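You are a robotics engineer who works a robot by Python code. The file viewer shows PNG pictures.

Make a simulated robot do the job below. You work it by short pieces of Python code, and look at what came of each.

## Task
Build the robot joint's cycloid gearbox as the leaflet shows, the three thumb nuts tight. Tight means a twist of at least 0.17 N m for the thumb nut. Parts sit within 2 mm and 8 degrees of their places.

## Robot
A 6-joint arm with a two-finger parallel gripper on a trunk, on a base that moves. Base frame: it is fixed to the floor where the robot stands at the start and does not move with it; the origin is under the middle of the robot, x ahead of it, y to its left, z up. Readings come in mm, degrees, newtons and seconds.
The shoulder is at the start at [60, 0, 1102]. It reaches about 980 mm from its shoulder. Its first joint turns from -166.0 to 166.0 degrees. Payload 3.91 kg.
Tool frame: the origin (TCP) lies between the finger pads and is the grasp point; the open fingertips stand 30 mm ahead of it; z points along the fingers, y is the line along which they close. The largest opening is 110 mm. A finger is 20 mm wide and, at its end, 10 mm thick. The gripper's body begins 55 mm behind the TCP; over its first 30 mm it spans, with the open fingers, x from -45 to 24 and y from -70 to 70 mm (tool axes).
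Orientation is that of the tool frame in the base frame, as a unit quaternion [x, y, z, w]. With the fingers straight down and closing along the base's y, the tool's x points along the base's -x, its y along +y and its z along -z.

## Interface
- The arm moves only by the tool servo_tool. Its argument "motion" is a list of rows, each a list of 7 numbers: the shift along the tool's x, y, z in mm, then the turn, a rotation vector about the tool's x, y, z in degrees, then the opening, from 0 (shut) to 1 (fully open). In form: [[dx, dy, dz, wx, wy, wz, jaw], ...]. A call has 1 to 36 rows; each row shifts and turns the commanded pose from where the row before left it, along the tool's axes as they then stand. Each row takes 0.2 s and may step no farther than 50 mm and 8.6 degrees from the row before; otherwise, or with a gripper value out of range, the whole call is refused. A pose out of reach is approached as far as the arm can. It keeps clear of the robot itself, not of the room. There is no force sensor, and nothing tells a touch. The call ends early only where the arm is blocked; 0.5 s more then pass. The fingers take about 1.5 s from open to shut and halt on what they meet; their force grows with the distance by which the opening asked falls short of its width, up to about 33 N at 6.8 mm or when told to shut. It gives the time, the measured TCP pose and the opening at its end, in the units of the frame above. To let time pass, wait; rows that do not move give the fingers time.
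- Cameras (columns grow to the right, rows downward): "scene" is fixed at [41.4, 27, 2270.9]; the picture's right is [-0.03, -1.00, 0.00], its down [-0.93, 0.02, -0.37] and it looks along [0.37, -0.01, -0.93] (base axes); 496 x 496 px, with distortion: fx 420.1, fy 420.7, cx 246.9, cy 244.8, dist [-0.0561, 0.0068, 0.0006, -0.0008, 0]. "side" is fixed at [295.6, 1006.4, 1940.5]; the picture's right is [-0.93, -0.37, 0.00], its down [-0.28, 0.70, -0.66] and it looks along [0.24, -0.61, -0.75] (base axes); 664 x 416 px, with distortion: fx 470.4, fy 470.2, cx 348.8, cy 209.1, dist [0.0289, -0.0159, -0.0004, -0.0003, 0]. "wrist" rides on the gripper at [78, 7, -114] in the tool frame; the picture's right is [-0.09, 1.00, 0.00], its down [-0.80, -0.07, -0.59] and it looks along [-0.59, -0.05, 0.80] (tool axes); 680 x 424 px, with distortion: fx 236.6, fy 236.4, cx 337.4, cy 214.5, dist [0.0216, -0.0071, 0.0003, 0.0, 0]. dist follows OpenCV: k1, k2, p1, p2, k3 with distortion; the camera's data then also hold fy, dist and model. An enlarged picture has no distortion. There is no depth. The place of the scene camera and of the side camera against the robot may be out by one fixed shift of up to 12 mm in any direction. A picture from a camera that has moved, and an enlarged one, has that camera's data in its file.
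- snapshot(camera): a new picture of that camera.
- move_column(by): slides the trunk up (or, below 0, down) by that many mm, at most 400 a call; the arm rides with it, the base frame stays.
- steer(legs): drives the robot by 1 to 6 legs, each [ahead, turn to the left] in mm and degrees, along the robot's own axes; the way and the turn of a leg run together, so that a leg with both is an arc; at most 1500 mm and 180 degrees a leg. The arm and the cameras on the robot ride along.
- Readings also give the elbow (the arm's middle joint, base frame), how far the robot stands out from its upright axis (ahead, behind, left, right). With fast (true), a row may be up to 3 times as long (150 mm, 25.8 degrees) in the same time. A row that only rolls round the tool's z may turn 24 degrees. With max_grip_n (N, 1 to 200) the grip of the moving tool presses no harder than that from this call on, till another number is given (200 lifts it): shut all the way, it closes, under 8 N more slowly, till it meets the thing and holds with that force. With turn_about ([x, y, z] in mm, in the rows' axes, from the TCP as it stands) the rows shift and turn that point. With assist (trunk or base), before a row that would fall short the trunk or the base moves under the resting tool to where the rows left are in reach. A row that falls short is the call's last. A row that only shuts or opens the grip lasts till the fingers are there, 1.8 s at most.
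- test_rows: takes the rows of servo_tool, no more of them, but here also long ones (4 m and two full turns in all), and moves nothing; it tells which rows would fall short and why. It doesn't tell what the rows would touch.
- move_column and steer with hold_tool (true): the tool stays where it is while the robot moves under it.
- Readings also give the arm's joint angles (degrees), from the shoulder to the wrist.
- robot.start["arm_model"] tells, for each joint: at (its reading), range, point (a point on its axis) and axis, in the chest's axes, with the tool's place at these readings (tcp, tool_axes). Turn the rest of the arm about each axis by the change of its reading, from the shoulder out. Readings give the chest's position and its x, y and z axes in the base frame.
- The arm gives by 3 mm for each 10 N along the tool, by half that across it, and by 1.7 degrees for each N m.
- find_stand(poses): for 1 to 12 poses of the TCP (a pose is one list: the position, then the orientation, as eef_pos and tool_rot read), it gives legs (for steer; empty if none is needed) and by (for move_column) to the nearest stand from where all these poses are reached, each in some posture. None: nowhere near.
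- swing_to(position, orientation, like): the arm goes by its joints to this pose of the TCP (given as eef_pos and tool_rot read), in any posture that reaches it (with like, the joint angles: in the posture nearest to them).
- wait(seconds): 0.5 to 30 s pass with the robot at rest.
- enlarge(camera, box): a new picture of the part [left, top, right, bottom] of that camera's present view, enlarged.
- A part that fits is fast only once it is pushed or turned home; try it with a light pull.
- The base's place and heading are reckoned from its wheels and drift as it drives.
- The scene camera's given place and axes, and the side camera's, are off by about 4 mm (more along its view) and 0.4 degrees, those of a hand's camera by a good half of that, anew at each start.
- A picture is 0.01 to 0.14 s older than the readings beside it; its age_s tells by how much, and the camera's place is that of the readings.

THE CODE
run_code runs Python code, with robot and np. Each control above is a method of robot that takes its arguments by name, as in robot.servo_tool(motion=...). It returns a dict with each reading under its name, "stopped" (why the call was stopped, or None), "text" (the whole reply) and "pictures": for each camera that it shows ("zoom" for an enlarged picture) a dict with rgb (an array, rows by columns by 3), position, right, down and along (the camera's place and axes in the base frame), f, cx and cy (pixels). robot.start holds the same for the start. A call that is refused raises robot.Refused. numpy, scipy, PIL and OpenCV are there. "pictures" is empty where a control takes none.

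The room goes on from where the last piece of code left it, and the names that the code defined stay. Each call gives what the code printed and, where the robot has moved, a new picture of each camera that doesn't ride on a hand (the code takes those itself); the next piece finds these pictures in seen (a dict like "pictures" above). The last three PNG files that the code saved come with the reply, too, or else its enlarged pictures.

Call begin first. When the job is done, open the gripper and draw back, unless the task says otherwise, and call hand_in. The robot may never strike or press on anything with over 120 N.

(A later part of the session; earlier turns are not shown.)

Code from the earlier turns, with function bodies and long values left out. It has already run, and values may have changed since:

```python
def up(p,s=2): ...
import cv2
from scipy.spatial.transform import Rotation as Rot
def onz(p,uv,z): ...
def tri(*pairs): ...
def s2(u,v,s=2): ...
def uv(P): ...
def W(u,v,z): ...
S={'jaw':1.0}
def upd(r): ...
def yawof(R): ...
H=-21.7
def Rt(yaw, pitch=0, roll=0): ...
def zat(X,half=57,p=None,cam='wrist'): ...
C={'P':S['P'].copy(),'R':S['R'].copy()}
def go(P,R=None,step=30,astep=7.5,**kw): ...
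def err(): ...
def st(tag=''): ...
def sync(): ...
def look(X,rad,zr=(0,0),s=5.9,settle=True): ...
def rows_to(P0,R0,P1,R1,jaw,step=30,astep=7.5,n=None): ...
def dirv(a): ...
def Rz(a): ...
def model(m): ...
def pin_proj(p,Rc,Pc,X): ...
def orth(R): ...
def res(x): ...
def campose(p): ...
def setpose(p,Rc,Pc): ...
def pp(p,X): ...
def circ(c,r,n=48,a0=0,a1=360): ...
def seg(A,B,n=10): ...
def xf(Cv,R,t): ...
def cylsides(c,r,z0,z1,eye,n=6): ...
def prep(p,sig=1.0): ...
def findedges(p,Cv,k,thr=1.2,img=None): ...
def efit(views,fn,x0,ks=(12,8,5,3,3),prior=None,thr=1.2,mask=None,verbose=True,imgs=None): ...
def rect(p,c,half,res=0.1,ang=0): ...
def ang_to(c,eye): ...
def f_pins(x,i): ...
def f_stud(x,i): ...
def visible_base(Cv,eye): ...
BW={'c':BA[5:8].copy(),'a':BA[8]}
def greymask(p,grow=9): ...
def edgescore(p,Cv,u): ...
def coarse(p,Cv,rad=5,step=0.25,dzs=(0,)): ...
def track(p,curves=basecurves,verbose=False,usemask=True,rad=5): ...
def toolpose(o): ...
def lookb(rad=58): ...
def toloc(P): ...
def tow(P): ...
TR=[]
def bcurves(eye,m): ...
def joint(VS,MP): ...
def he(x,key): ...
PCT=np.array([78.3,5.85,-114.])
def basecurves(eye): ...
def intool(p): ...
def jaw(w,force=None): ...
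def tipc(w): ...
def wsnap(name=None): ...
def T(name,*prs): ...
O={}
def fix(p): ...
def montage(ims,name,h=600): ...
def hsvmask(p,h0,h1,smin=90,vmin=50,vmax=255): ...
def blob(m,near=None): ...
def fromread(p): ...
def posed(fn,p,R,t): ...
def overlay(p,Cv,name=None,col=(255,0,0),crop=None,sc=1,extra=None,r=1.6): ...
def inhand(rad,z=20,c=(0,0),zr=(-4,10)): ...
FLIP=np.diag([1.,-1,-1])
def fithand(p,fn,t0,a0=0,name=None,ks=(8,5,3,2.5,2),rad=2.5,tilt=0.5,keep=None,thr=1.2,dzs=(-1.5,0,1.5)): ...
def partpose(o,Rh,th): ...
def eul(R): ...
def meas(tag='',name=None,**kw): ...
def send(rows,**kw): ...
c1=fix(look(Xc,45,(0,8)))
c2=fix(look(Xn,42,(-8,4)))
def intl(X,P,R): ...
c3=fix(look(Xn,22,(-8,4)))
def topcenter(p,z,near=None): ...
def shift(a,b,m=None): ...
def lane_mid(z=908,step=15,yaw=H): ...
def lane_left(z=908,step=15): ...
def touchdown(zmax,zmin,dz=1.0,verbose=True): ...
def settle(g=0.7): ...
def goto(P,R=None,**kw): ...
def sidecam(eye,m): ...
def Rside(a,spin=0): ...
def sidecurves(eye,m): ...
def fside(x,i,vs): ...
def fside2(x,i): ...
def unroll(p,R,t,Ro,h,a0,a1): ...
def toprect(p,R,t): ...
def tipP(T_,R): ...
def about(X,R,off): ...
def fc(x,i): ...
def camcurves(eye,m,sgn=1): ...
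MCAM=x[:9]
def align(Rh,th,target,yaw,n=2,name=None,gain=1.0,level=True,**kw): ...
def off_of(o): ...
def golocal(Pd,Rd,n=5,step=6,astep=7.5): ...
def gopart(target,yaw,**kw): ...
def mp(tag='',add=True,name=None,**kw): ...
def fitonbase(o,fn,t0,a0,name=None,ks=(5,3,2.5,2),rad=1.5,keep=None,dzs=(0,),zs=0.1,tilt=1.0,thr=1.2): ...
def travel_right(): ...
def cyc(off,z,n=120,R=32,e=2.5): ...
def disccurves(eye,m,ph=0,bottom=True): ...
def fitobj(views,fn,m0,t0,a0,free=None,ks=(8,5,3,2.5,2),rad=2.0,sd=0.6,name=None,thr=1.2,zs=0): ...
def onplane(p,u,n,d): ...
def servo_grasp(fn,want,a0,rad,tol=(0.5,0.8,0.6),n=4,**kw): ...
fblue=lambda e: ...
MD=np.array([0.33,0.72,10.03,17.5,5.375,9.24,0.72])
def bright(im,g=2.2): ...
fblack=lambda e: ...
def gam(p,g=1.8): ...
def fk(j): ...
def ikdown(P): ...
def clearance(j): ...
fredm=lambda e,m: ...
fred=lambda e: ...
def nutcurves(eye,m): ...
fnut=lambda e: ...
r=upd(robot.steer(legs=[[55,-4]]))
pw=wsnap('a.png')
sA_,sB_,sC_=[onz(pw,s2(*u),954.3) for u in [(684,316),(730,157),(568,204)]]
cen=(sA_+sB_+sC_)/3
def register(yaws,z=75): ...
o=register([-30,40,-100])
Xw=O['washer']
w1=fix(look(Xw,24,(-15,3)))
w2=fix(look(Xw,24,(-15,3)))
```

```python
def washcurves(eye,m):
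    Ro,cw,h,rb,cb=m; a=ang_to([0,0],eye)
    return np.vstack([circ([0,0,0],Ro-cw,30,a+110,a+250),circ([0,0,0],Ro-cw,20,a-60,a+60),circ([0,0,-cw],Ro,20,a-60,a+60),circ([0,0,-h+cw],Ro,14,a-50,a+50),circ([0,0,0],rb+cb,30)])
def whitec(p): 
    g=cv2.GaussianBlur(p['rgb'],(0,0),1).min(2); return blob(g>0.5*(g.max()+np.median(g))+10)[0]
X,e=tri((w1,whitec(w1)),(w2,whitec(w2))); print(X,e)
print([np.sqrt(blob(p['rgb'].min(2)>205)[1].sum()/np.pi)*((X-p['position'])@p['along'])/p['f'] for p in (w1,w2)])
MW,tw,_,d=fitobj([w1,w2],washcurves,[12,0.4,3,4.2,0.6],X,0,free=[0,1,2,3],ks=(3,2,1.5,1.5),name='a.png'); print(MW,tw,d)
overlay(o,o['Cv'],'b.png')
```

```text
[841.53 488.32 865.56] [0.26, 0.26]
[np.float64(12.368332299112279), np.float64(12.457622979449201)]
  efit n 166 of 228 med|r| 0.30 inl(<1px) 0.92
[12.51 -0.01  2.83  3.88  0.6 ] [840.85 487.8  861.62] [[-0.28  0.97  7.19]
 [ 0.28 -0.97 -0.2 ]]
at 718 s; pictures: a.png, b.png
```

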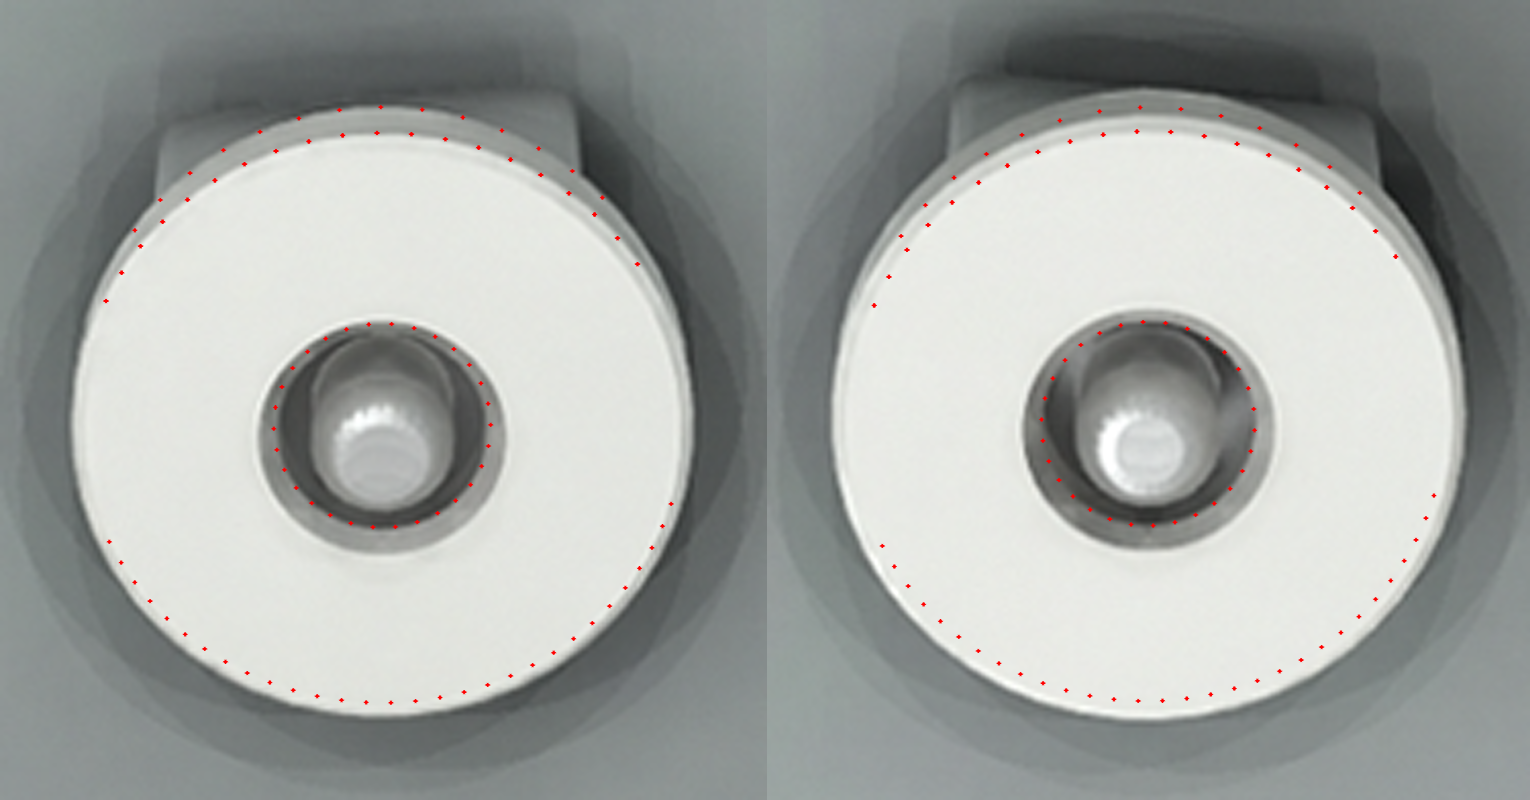

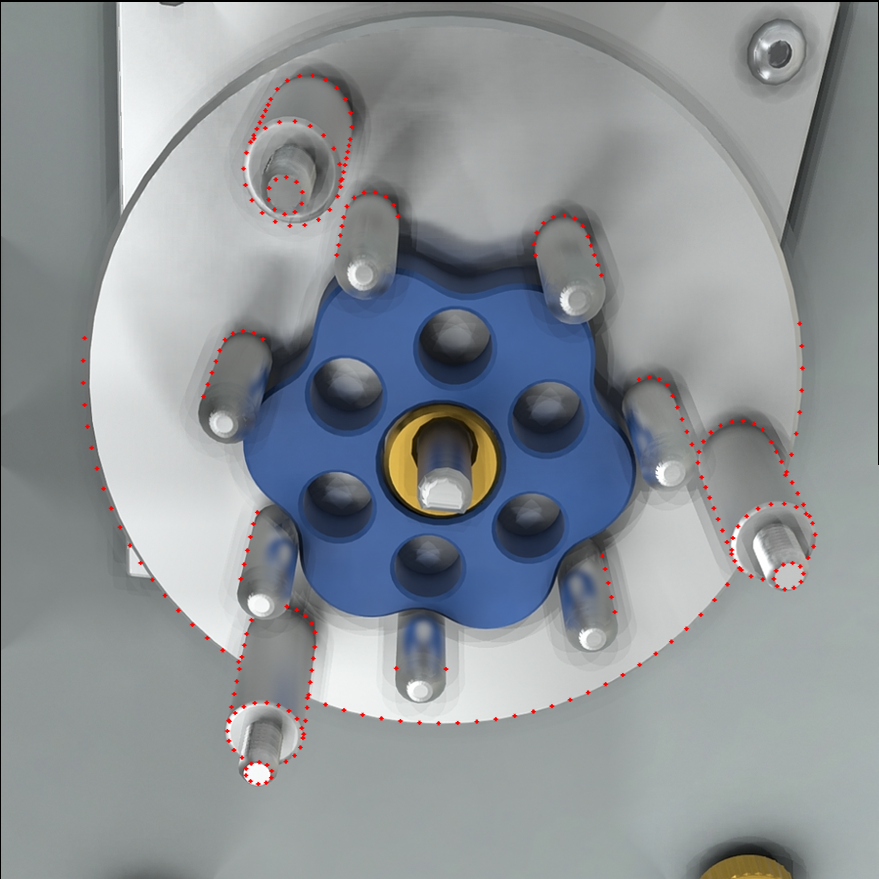

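```python
_track=track
def track(p,curves=None,**kw): return _track(p,curves=curves or basecurves,**kw)
L=[]
for o in TR[-3:]:
    o=track(fromread(o),rad=4); P,R=toolpose(o); Rb=o['Rm']@R.T; L.append((o['Pm']-Rb@P,eul(Rb))); print(L[-1],o['q'])
BW['c']=np.mean([l[0] for l in L],axis=0); BW['a']=np.mean([l[1][2] for l in L]); print(BW)
def washcurves(eye,m):
    Ro,cw,h,rb,cb=m; a=ang_to([0,0],eye)
    return np.vstack([circ([0,0,-cw],Ro,24,a+70,a+130),circ([0,0,-cw],Ro,24,a-130,a-70),circ([0,0,0],Ro-cw,12,a+155,a+205),circ([0,0,-cw],Ro,20,a-45,a+45),circ([0,0,-h+cw],Ro,14,a-40,a+40),circ([0,0,0],rb+cb,36)])
jaw(46); goto(X+[0,0,42],Rt(H),step=12); w3=fix(look(X,20,(-6,3)))
MW,tw,_,d=fitobj([w1,w2,w3],washcurves,[12.75,0.3,3.2,4.3,0.8],X,0,free=[0,1,2,3],ks=(3,2,1.5,1.5),name='a.png',zs=0.2); print(MW,tw,d)
```

```text
(array([642.32, 397.46, 938.76]), array([  -0.12,    0.04, -111.98])) (283, 0.18)
(array([643.72, 395.86, 939.97]), array([  -0.03,   -0.06, -111.97])) (287, 0.2)
(array([641.93, 396.96, 940.79]), array([  -0.11,    0.03, -111.92])) (286, 0.23)
{'c': array([642.65, 396.76, 939.84]), 'a': np.float64(-111.95267836430786)}
  efit n 358 of 390 med|r| 0.28 inl(<1px) 0.88
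[12.81  0.26  2.41  4.26  0.8 ] [841.44 487.91 865.48] [[-0.58  0.72  3.76]
 [-0.09 -0.16 -0.23]
 [ 1.72 -0.42 -0.14]]
at 724 s; pictures: scene, side, a.png
```

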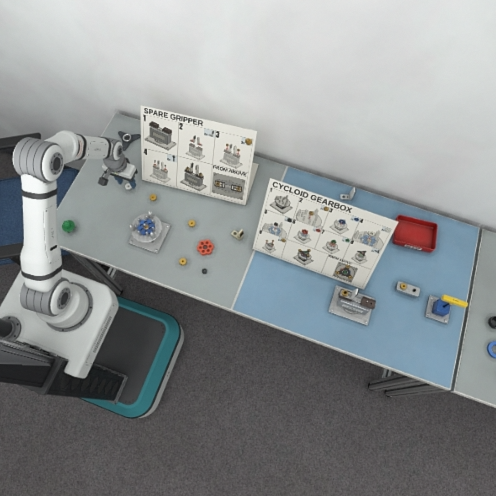

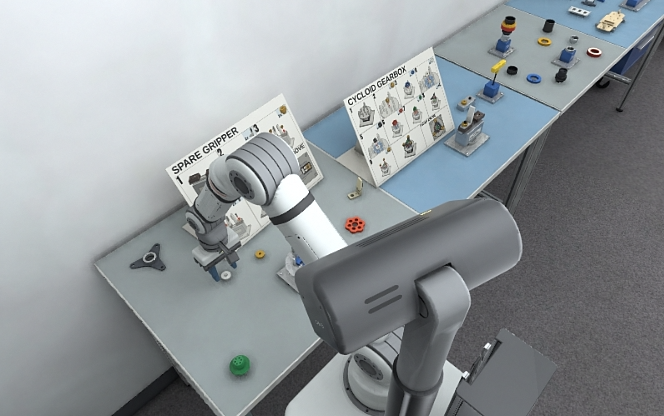

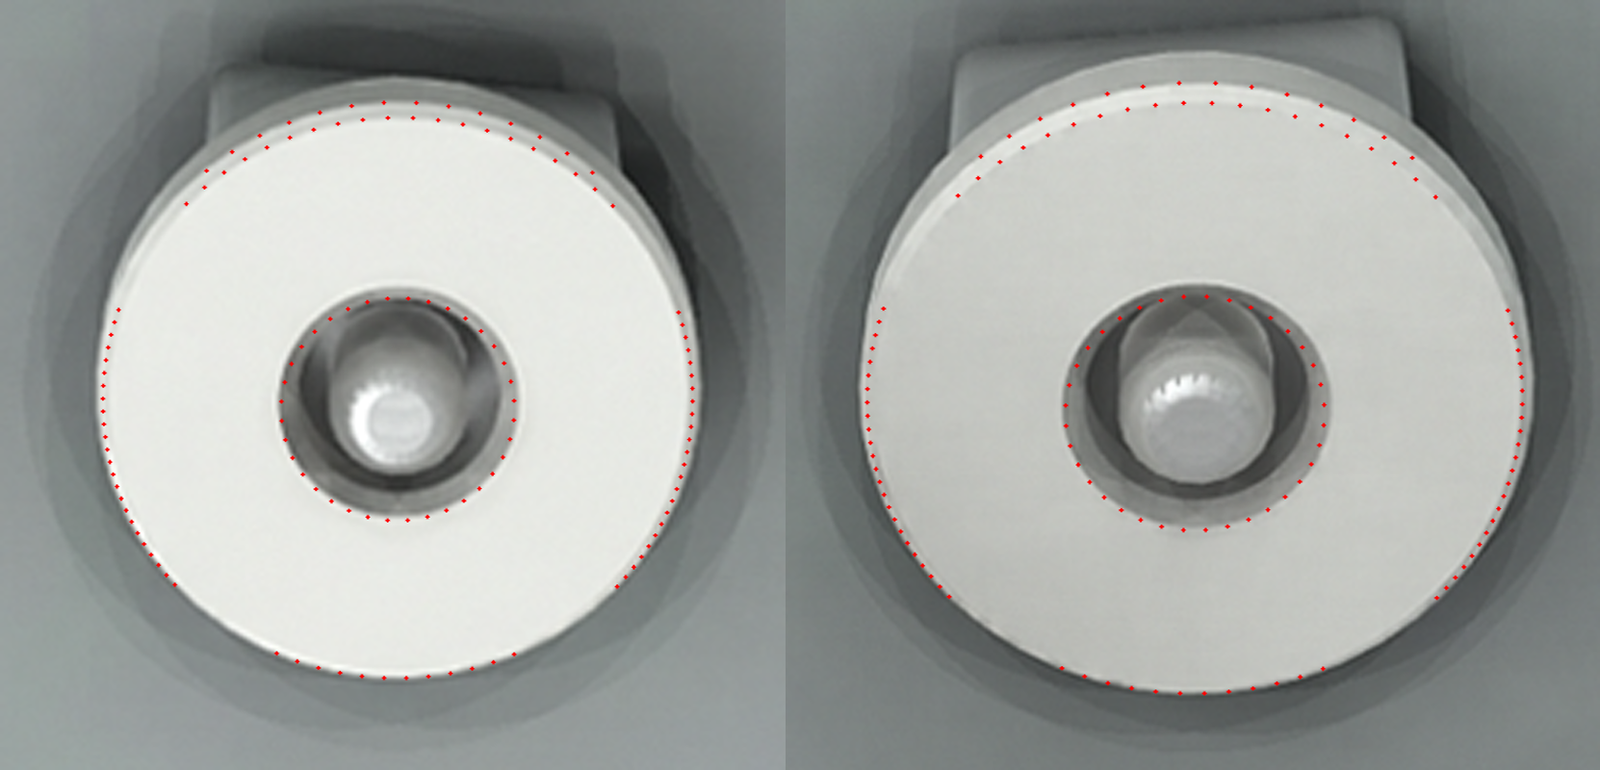

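```python
MW,tw,_,d=fitobj([w1,w2,w3],washcurves,[13.05,0.6,3.9,4.35,0.85],X,0,free=[0,1,2,3],ks=(2.5,2,1.5,1.5),name='a.png',zs=0.2); print(MW,tw,d)
```

```text
efit n 84 of 390 med|r| 0.10 inl(<1px) 0.89
[21.    2.81  3.91  4.32  0.85] [842.11 487.97 865.26] [[ 0.03  0.02  0.84]
 [ 0.15 -0.2  -0.53]
 [-0.18  0.18 -0.16]]
at 724 s; pictures: a.png
```

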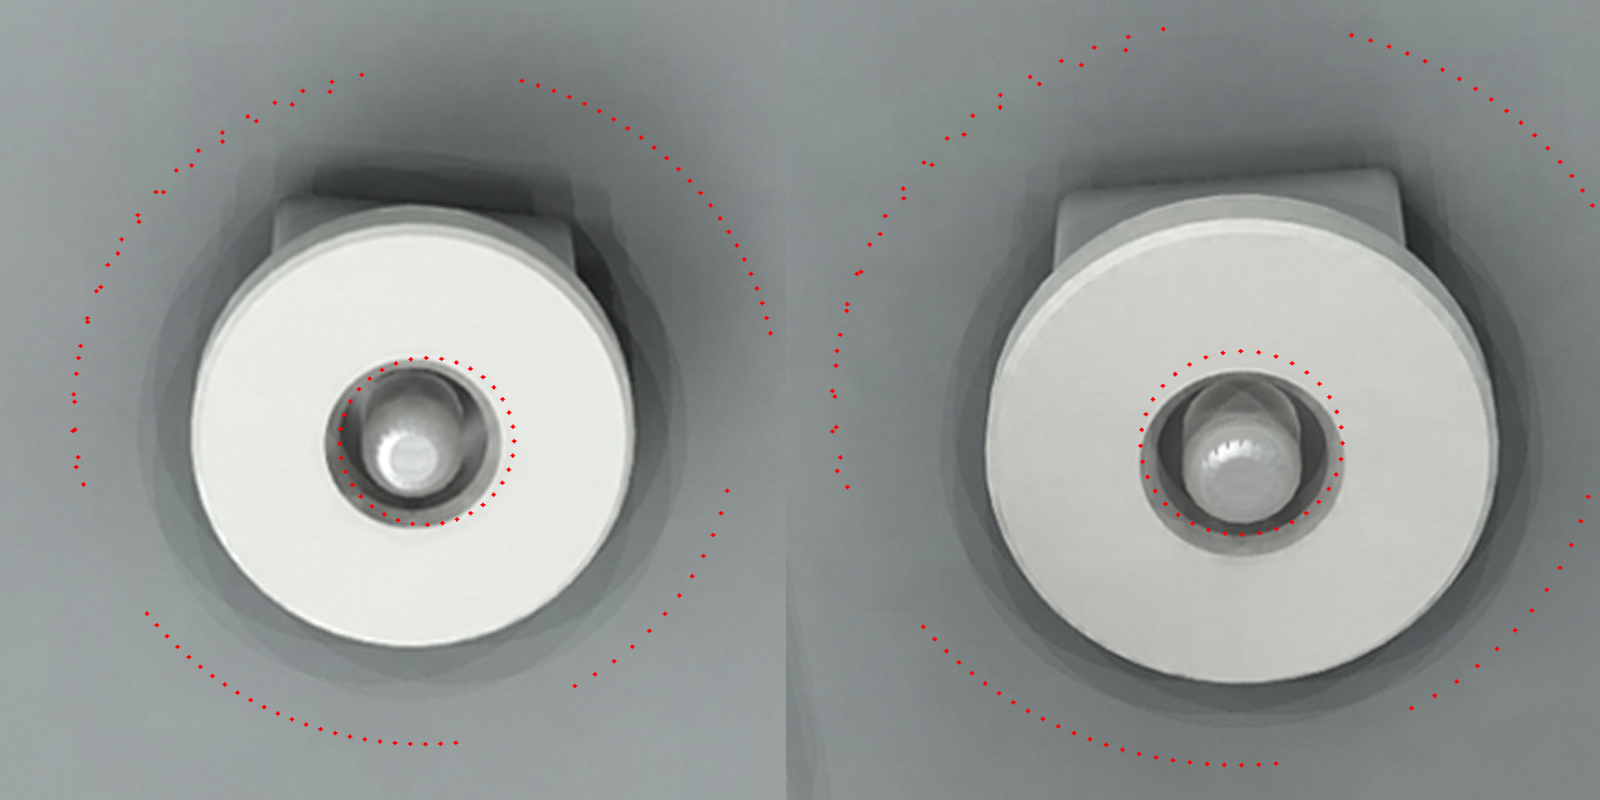

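```python
def fitobj(views,fn,m0,t0,a0,free=None,ks=(8,5,3,2.5,2),rad=2.0,sd=0.6,name=None,thr=1.2,zs=0,sym=False):
    m0=np.array(m0,float); free=list(range(len(m0))) if free is None else list(free); nf=len(free); n=len(views); t0=np.array(t0,float)
    d0=[coarse(p,posed(lambda e:fn(e,m0),p,Rz(a0),t0),rad,0.1) for p in views]
    eyes=[Rz(a0).T@(p['position']-t0-d) for p,d in zip(views,d0)]
    dm=np.mean(d0,axis=0); 
    def mm(x): m=m0.copy(); m[free]=x[:nf]; return m
    def cur(x,i): return xf(fn(eyes[i],mm(x)),Rz(a0 if sym else x[nf+3]),x[nf:nf+3]+x[nf+4+3*i:nf+7+3*i])
    x=efit(views,cur,np.r_[m0[free],t0+dm,a0,np.ravel(d0-dm)],ks=ks,thr=thr,prior=lambda y:np.r_[y[nf+4:]/sd*0.35,(y[:nf]-m0[free])*0.3,(y[nf+2]-t0[2])*zs,(y[nf+3]-a0)*sym])
    if name: montage([overlay(p,cur(x,i),crop=25,sc='auto') for i,p in enumerate(views[-2:],max(0,n-2))],name,800)
    return mm(x),x[nf:nf+3],x[nf+3],x[nf+4:].reshape(-1,3)
def fithand(p,fn,t0,a0=0,name=None,ks=(8,5,3,2.5,2),rad=2.5,tilt=0.5,keep=None,thr=1.2,dzs=(-1.5,0,1.5),sym=False,zs=0.1):
    pt=intool(p); R0=FLIP@Rz(a0); t0=np.array(t0,float)
    Cl=fn(R0.T@(PCT-t0))
    if keep is not None: Cl=Cl[keep(xf(Cl,R0,t0))]
    t0=t0+coarse(pt,xf(Cl,R0,t0),rad,0.1,dzs)
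    rr=lambda x:R0@Rot.from_rotvec([x[3],x[4],0 if sym else x[5]],degrees=True).as_matrix()
    cur=lambda x,i: xf(Cl,rr(x),t0+x[:3])
    x=efit([pt],cur,np.zeros(6),ks=ks,thr=thr,prior=lambda y:np.r_[y[3:5]/tilt*0.5,y[2]*zs,y[5]*sym])
    if name: overlay(pt,cur(x,0),name,crop=40,sc='auto')
    R=rr(x); print('  in hand t',t0+x[:3],'rot',eul(FLIP@R))
    return R,t0+x[:3]
MW,tw,_,d=fitobj([w1,w2,w3],washcurves,[13.05,0.6,3.9,4.35,0.85],X,0,free=[0,1,2,3],ks=(2.5,2,1.5,1.5),name='a.png',zs=0.2,sym=True); print(MW,tw,d)
MNUT,tn_,_,d=fitobj([c1,c2,c3],nutcurves,[11.95,0.55,0.55,3.43,0.48,0.6],[366.5,-485.4,864],0,free=[0,1,2,3,4,5],ks=(2.5,2,1.5),zs=0.2,sym=True,name='b.png'); print(MNUT,tn_,d)
```

```text
efit n 404 of 390 med|r| 0.15 inl(<1px) 0.99
[12.98  0.33  3.73  4.31  0.85] [841.87 488.32 866.92] [[ 0.14 -0.26 -0.54]
 [-0.19  0.46  0.15]
 [ 0.05 -0.15  0.52]]
  efit n 394 of 402 med|r| 0.08 inl(<1px) 0.97
[11.82  0.58  0.25  3.38  0.48  0.62] [ 366.45 -485.35  864.5 ] [[ 0.31  0.13  0.15]
 [-0.09 -0.58 -0.27]
 [-0.21  0.38  0.17]]
at 724 s; pictures: a.png, b.png
```

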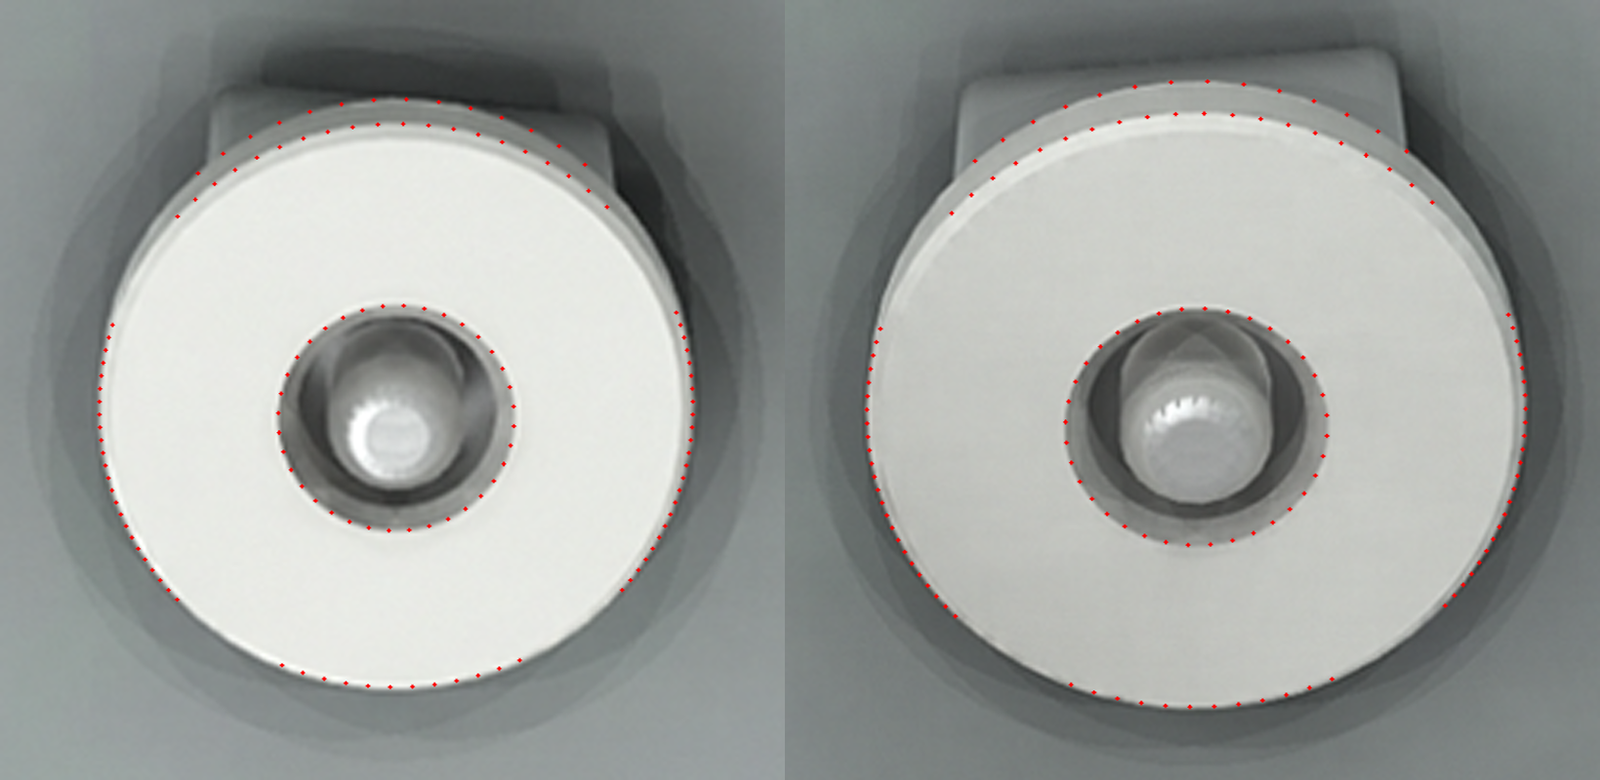

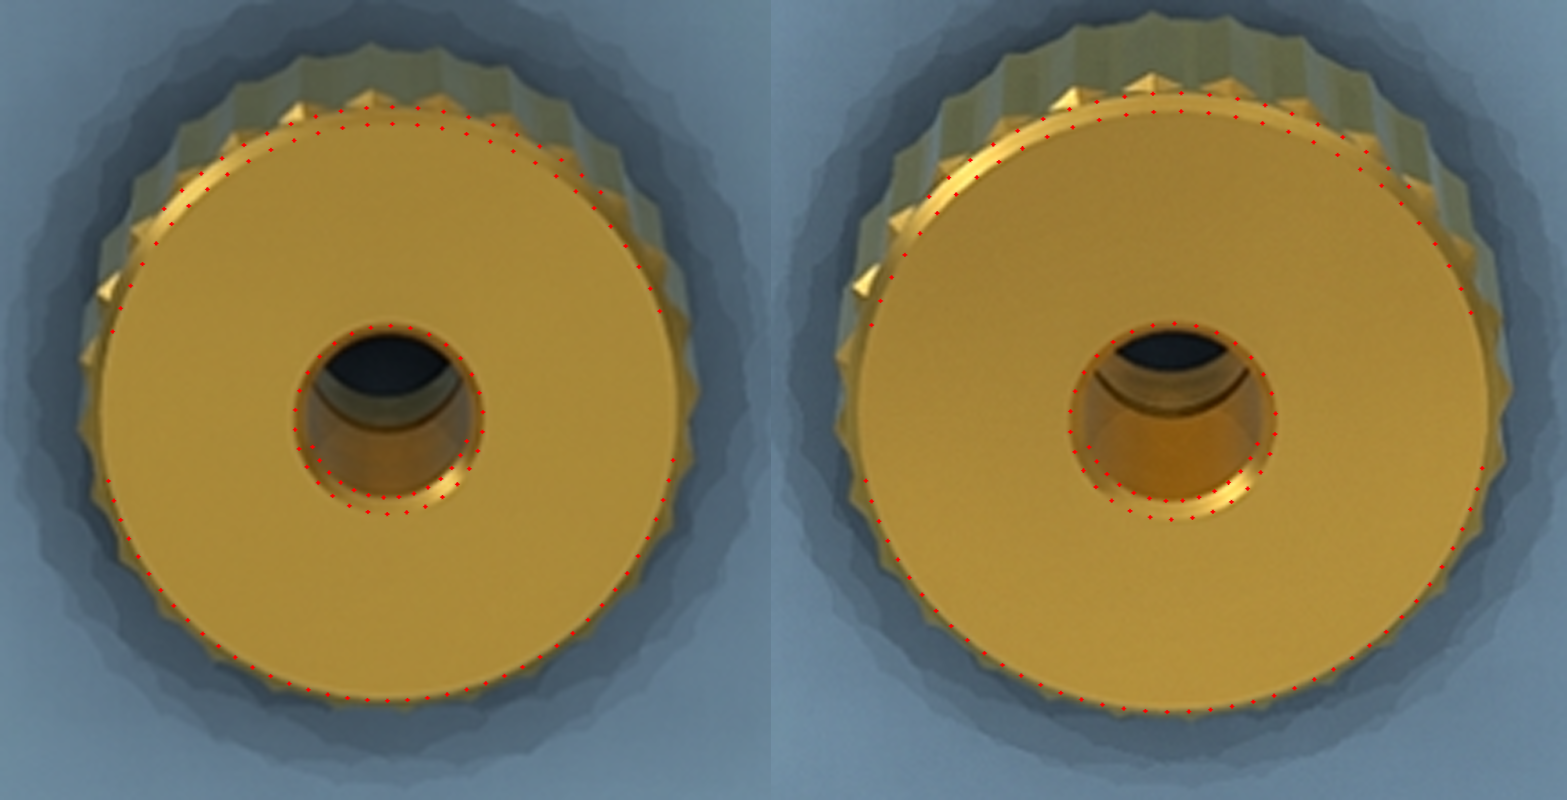

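```python
MW=np.array([13.0,0.33,3.75,4.32,0.85]); fwash=lambda e:washcurves(e,MW)
go([tw[0],tw[1],tw[2]+22],Rt(H),step=6)
def servo_grasp(fn,want,a0,rad,tol=(0.5,0.8,0.6),n=4,ks=(4,3,2,1.5),thr=0.8,pre=lambda p:p,**kw):
    t=np.array(want,float)
    for i in range(n):
        p=pre(inhand(rad,want[2],want[:2])); R,t=fithand(p,fn,t,a0,tilt=0.3,ks=ks,thr=thr,**kw); d=t-np.array(want)
        if np.all(abs(d)<tol): break
        if i<n-1: go(C['P']+C['R']@d*0.8,step=4); t=np.array(want,float)
    return R,t
R_,t_=servo_grasp(fwash,[0,-0.25,21.5],0,18,tol=(1,0.8,0.8),sym=True,ks=(2.5,2,1.5)); print(jaw(0,force=200))
go(C['P']+[0,0,14],step=3)
ph=inhand(18); Rh,th=fithand(ph,fwash,t_,0,'a.png',tilt=1,ks=(2.5,2,1.5),sym=True)
go(W(590,760,990),step=10); go(tow([0,0,52]),Rt(H),step=12); settle(); st()
ph=inhand(18); Rh,th=fithand(ph,fwash,th,0,'b.png',tilt=1,ks=(2.5,2,1.5),sym=True)
YW=yawof(C['R'])+180-BW['a']; print(YW)
OFF=[]; mp('a'); gopart([0,0,15],YW); o=mp('15'); gopart([0,0,9],YW); o=mp('9',name='c.png')
```

```text
efit n 133 of 130 med|r| 0.19 inl(<1px) 0.98
  in hand t [-0.32  0.08 20.94] rot [0.36 0.32 0.  ]
24.6
  efit n 125 of 130 med|r| 0.29 inl(<1px) 0.86
  in hand t [-0.36 -0.38 21.09] rot [1.12 0.87 0.01]
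 C [641.57, 397.63, 990.76] uv [449.0, 607.0, 990.0] yaw -21.51 err [-0.5, 0.4, -0.5] [0.07, -0.01, 0.08] w 24.6 j [18.0, 14.0, 0.0, 132.3, 0.6, 33.8, -18.1] 
  efit n 123 of 130 med|r| 0.26 inl(<1px) 0.93
  in hand t [-0.17 -0.32 20.71] rot [0.52 0.64 0.  ]
270.4422179246576
a part [-0.93 -1.41 28.44] eul [  0.17   0.64 -89.51] dev [-0.72 -0.25 -1.77  0.04  0.2   0.04] w 24.6 (252, 0.23)
15 part [ 1.76 -0.61 16.3 ] eul [  0.31   0.16 -89.49] dev [ 1.64 -0.67  1.3   0.17 -0.31  0.06] w 24.6 (258, 0.21)
9 part [-0.06  0.45  9.86] eul [ -0.15  -0.02 -89.51] dev [-0.    0.46  0.86 -0.02  0.15  0.05] w 24.6 (250, 0.23)
at 740 s; pictures: scene, side, a.png, b.png, c.png
```

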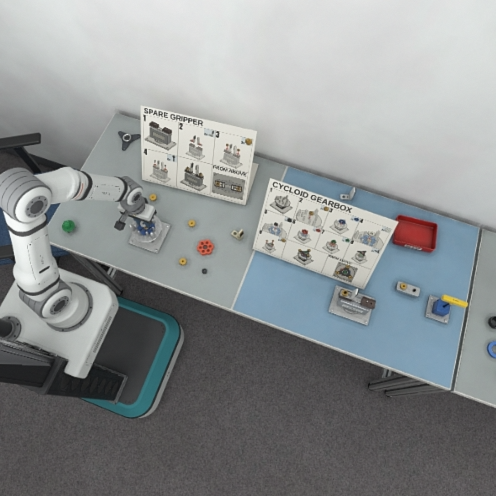

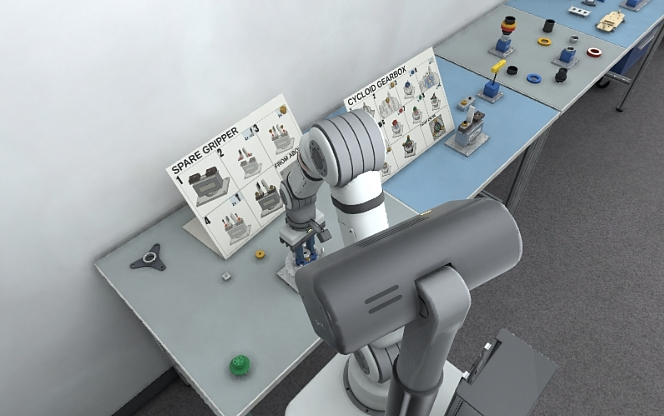

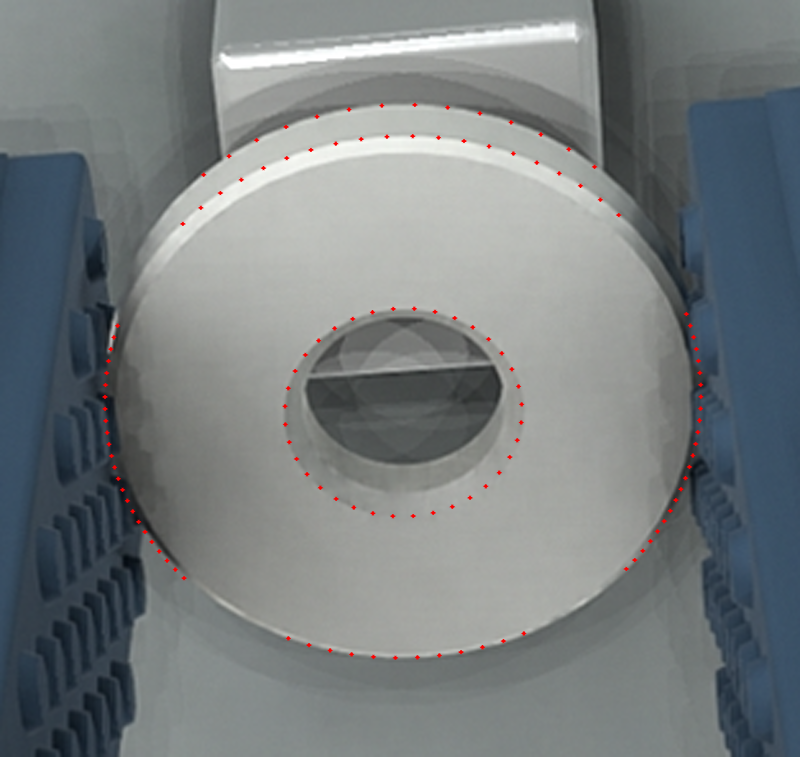

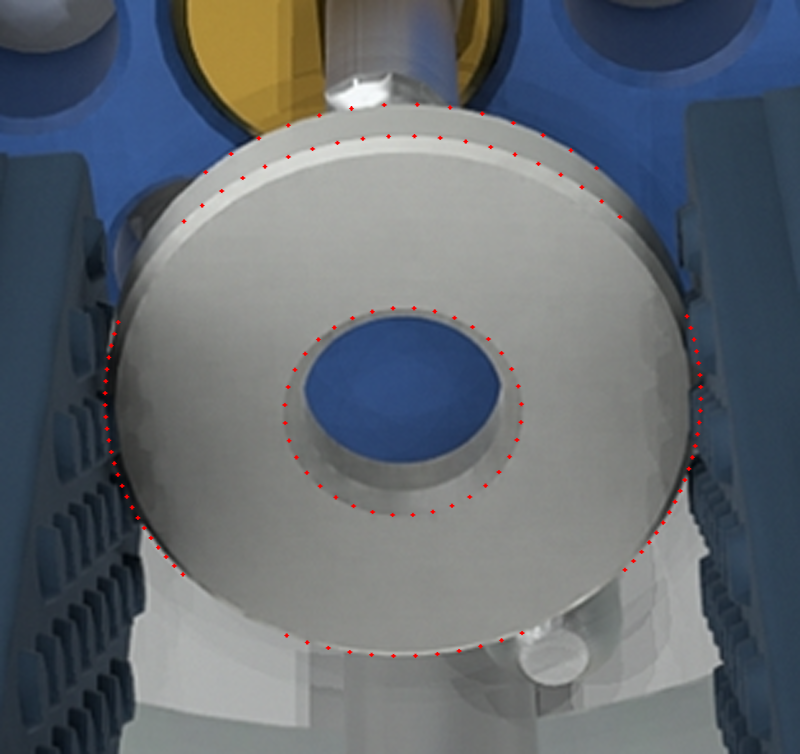

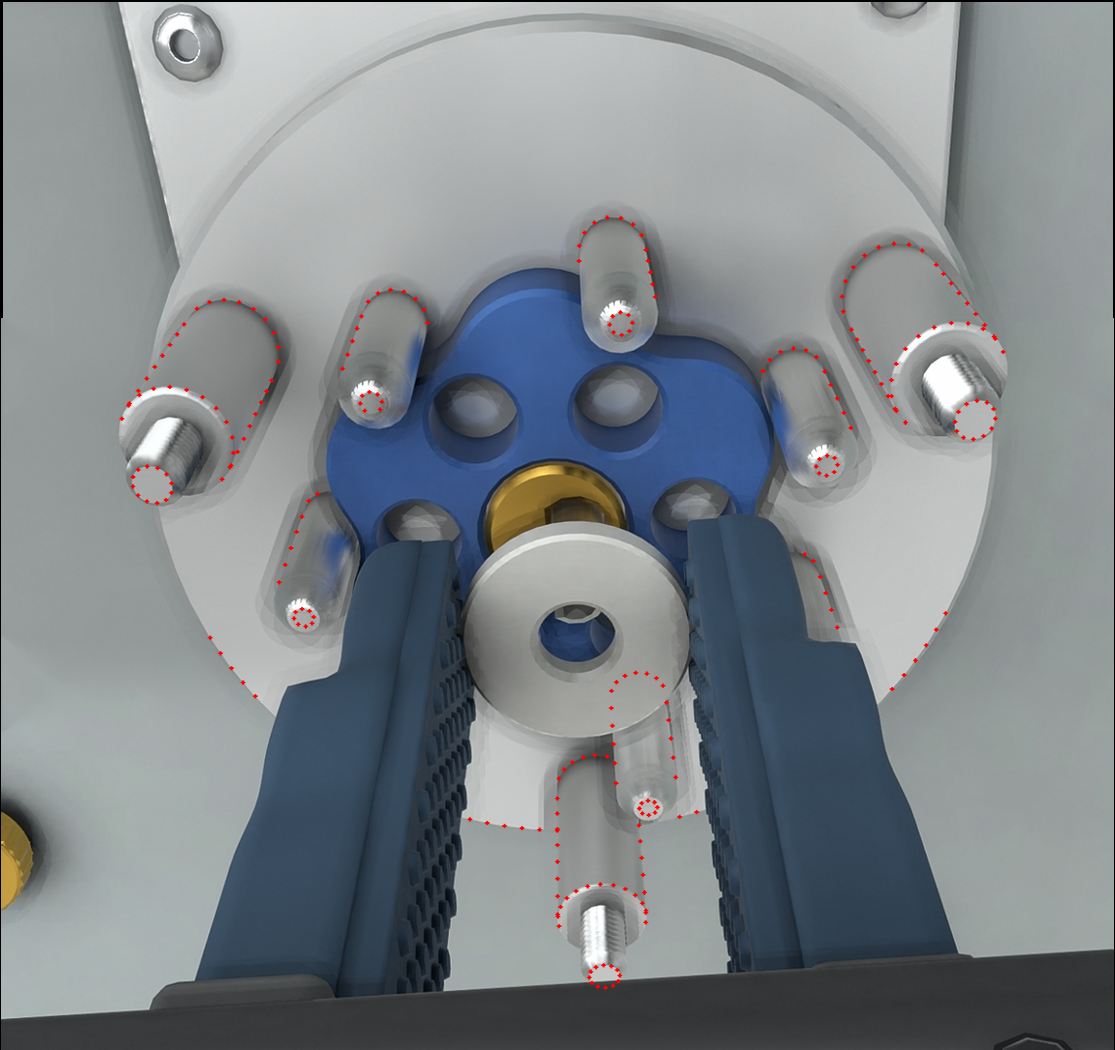

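```python
Rh=FLIP.copy(); th=np.array([-0.28,-0.33,20.9]); OFF=OFF[1:]
gopart([0,0,6],YW,step=2); mp('6')
for z in (3,0,-4,-8.3):
    gopart([0,0,z],YW,step=1); o=mp(str(z),add=False)
    if partpose(o,Rh,th)[1][2]-z>2.0: print('stop'); break
else:
    print(jaw(30)); gopart([0,0,35],YW,step=6); jaw(70); o=mp('clear',add=False)
    fitonbase(o,fwash,[0,0,-13],0,'a.png',ks=(2.5,2,1.5),dzs=(-1,0,1,2))
```

```text
6 part [-0.29  1.52  5.65] eul [ -0.1    0.05 -89.55] dev [-0.26  1.5  -0.35  0.05  0.1   0.01] w 24.6 (242, 0.26)
3 part [0.14 0.53 2.72] eul [ -0.11   0.03 -89.53] dev [ 0.18  0.52 -0.28  0.03  0.11  0.03] w 24.6 (235, 0.24)
0 part [ 0.27  0.35 -0.66] eul [ -0.1    0.04 -89.53] dev [ 0.3   0.33 -0.66  0.04  0.1   0.03] w 24.6 (232, 0.23)
-4 part [ 0.27  0.69 -4.43] eul [ -0.1    0.03 -89.55] dev [ 0.31  0.69 -0.43  0.03  0.1   0.01] w 24.6 (225, 0.27)
-8.3 part [ 0.32  0.36 -8.89] eul [ -0.11   0.04 -89.55] dev [ 0.36  0.35 -0.59  0.04  0.11  0.01] w 24.6 (203, 0.25)
30.1
clear part [ 0.29  1.02 33.49] eul [ -0.1    0.04 -89.53] dev [ 0.32  1.   -1.5   0.04  0.1   0.03] w 70.0 (287, 0.23)
  efit n 122 of 120 med|r| 0.13 inl(<1px) 1.00
  on base t [  0.36   0.14 -13.61] eul [ 0.54 -0.07 -0.18]
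at 752 s; pictures: scene, side, a.png
```

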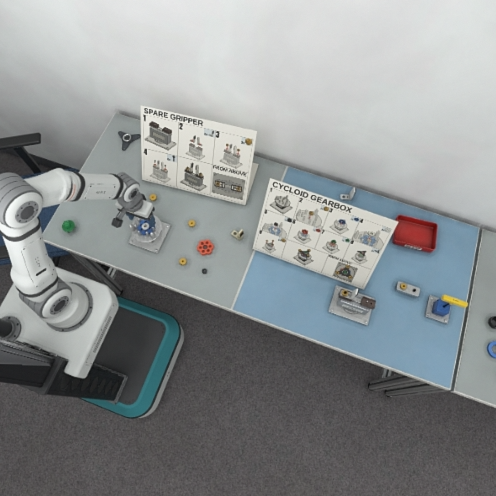

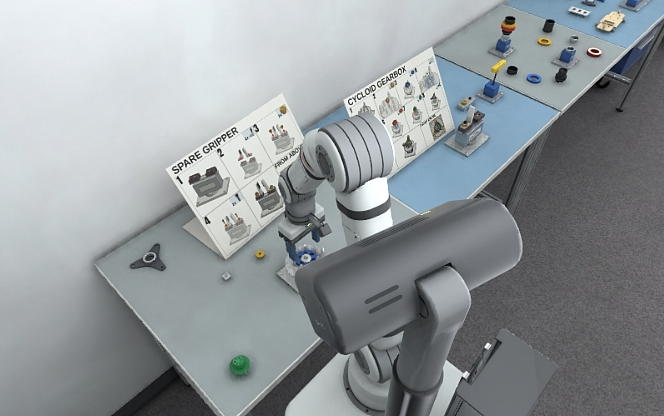

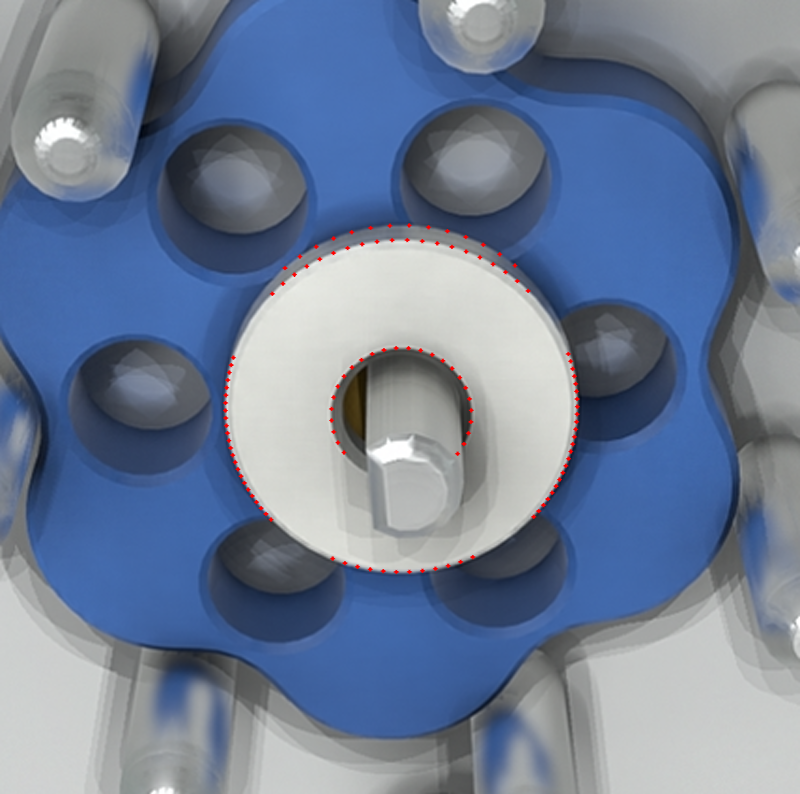

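```python
go(tow([0,0,75])); jaw(44); Xk=O['black'].copy(); Xk[2]=861
go(W(400,400,1000),Rt(-25.7)); goto(Xk+[0,0,55],Rt(-25.7),step=15); st()
k4=gam(fix(look(Xk,22,(-10,2))))
_,tk,ak,d=fitobj([k4],lambda e,m:camcurves(e,m,-1),MCAM,Xk,-25.7,free=[],ks=(4,3,2,2),thr=0.7,sd=0.01,zs=0.3,rad=5,name='a.png'); print(tk,ak)
go([tk[0],tk[1],tk[2]+23],Rt(ak),step=8)
go([tk[0],tk[1],tk[2]+20.5],Rt(ak),step=8)
R_,t_=servo_grasp(fblack,[0,-0.25,20.3],180,16,tol=(1,0.8,0.6),pre=gam,thr=0.7,ks=(3,2,2))
print(jaw(0,force=200)); go(C['P']+[0,0,4],step=2); upd(robot.wait(seconds=2))
ph=gam(inhand(16)); Rh,th=fithand(ph,fblack,t_,180,'b.png',tilt=1,ks=(3,2,2),thr=0.7)
```

```text
C [495.75, 196.77, 916.12] uv [388.0, 367.0, 916.0] yaw -25.73 err [0.6, 0.7, 0.2] [-0.02, 0.22, -0.04] w 43.8 j [50.6, 31.4, 0.0, 119.1, -0.6, 29.6, -45.4] 
  efit n 154 of 166 med|r| 0.10 inl(<1px) 0.99
[492.43 192.35 861.67] -25.936418386600046
  efit n 165 of 166 med|r| 0.12 inl(<1px) 0.98
  in hand t [ 0.9  -2.32 20.21] rot [  0.08  -0.27 179.68]
  efit n 161 of 166 med|r| 0.12 inl(<1px) 0.99
  in hand t [-0.02  0.32 21.04] rot [  0.11  -0.26 179.58]
  efit n 163 of 166 med|r| 0.10 inl(<1px) 1.00
  in hand t [-0.25 -0.55 20.61] rot [  0.11  -0.28 179.61]
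16.5
  efit n 166 of 166 med|r| 0.13 inl(<1px) 0.99
  in hand t [-0.12 -0.3  20.45] rot [ -0.04  -0.18 179.78]
at 769 s; pictures: scene, side, a.png, b.png
```

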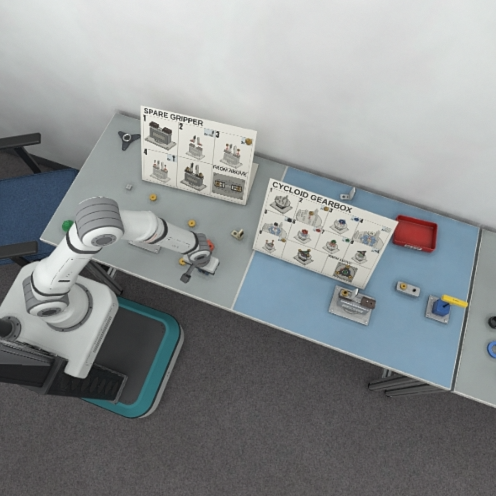

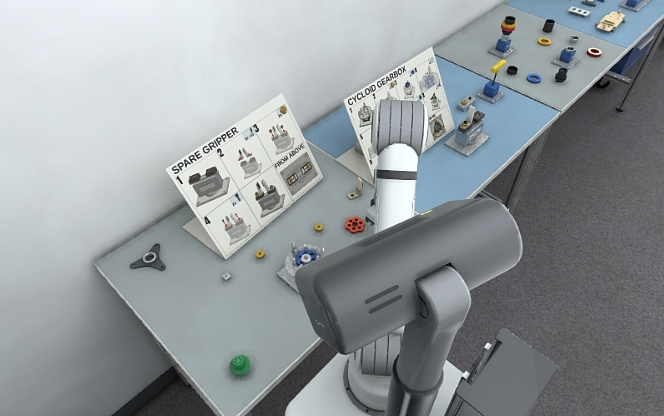

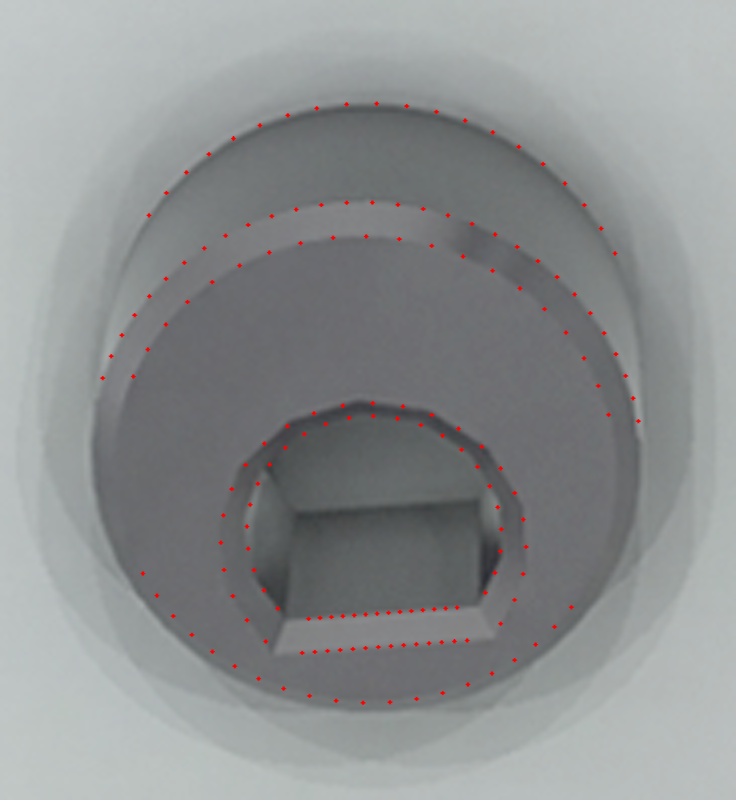

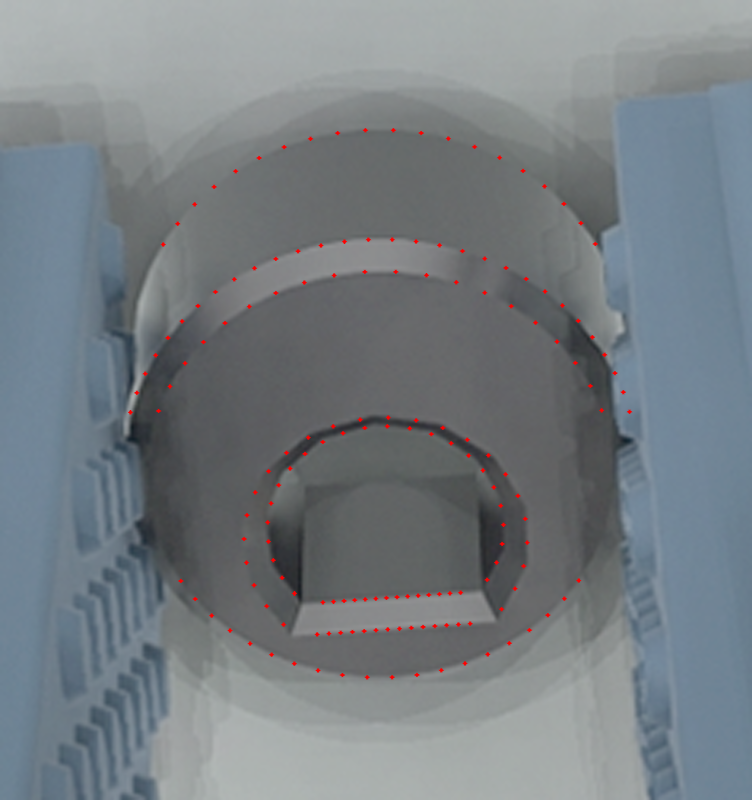

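```python
go(W(400,375,905),step=8); go(W(440,450,920),Rt(BW['a']),step=10,astep=5); go(W(445,460,996),step=10); go(tow([-2.5,0,56]),step=10); settle(); st()
ph=gam(inhand(16)); Rh,th=fithand(ph,fblack,th,180,tilt=1,ks=(3,2,2),thr=0.7); Rh=FLIP@Rz(eul(FLIP@Rh)[2])
OFF=[]; mp('a'); gopart([-2.5,0,20],0); mp('20'); gopart([-2.5,0,15],0); mp('15'); gopart([-2.5,0,12],0,step=2); mp('12')
for z in (9,6.5,2,-2,-4.5):
    gopart([-2.5,0,z],0,step=1,n=4); o=mp(str(z),add=False)
    if partpose(o,Rh,th)[1][2]-z>2.2: print('stop'); break
overlay(o,o['Cv'],'a.png')
```

```text
C [642.55, 399.58, 995.04] uv [449.0, 609.0, 995.0] yaw -111.82 err [-0.4, 0.2, -0.3] [-0.01, -0.05, 0.06] w 16.5 j [17.6, 13.2, 0.0, 132.2, 0.4, 34.5, 72.7] 
  efit n 169 of 166 med|r| 0.19 inl(<1px) 0.92
  in hand t [-0.13 -0.3  20.43] rot [ -0.26  -0.38 179.79]
a part [-2.79 -1.3  34.23] eul [0.1  0.18 0.02] dev [-0.27  0.12 -0.54 -0.02  0.16  0.1 ] w 16.5 (211, 0.21)
20 part [-3.28  0.13 20.43] eul [ 0.23 -0.26  0.04] dev [-0.88  0.05  0.43  0.23 -0.26  0.04] w 16.5 (203, 0.23)
15 part [-3.7   1.14 15.06] eul [ 0.19 -0.27  0.03] dev [-1.3   1.07  0.06  0.19 -0.27  0.03] w 16.5 (193, 0.24)
12 part [-3.34 -0.2  12.12] eul [-0.43  0.02  0.03] dev [-0.83 -0.05  0.12 -0.43  0.02  0.03] w 16.5 (203, 0.23)
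9 part [-2.3   0.29  9.32] eul [-0.46  0.03  0.03] dev [ 0.21  0.46  0.32 -0.46  0.03  0.03] w 16.5 (204, 0.29)
6.5 part [-2.63 -0.23  6.29] eul [-0.29  0.08  0.06] dev [-0.11 -0.12 -0.22 -0.29  0.08  0.06] w 16.5 (196, 0.21)
2 part [-2.63 -0.26  2.74] eul [-0.29  0.06  0.04] dev [-0.11 -0.16  0.74 -0.29  0.06  0.04] w 16.5 (193, 0.21)
-2 part [-2.5  -0.17 -1.5 ] eul [-0.33  0.09  0.02] dev [ 0.03 -0.06  0.5  -0.33  0.09  0.02] w 16.5 (197, 0.22)
-4.5 part [-2.47 -0.05 -2.89] eul [-0.32 -0.02  0.04] dev [ 0.02  0.06  1.61 -0.32 -0.02  0.04] w 16.5 (197, 0.22)
at 793 s; pictures: scene, side, a.png
```

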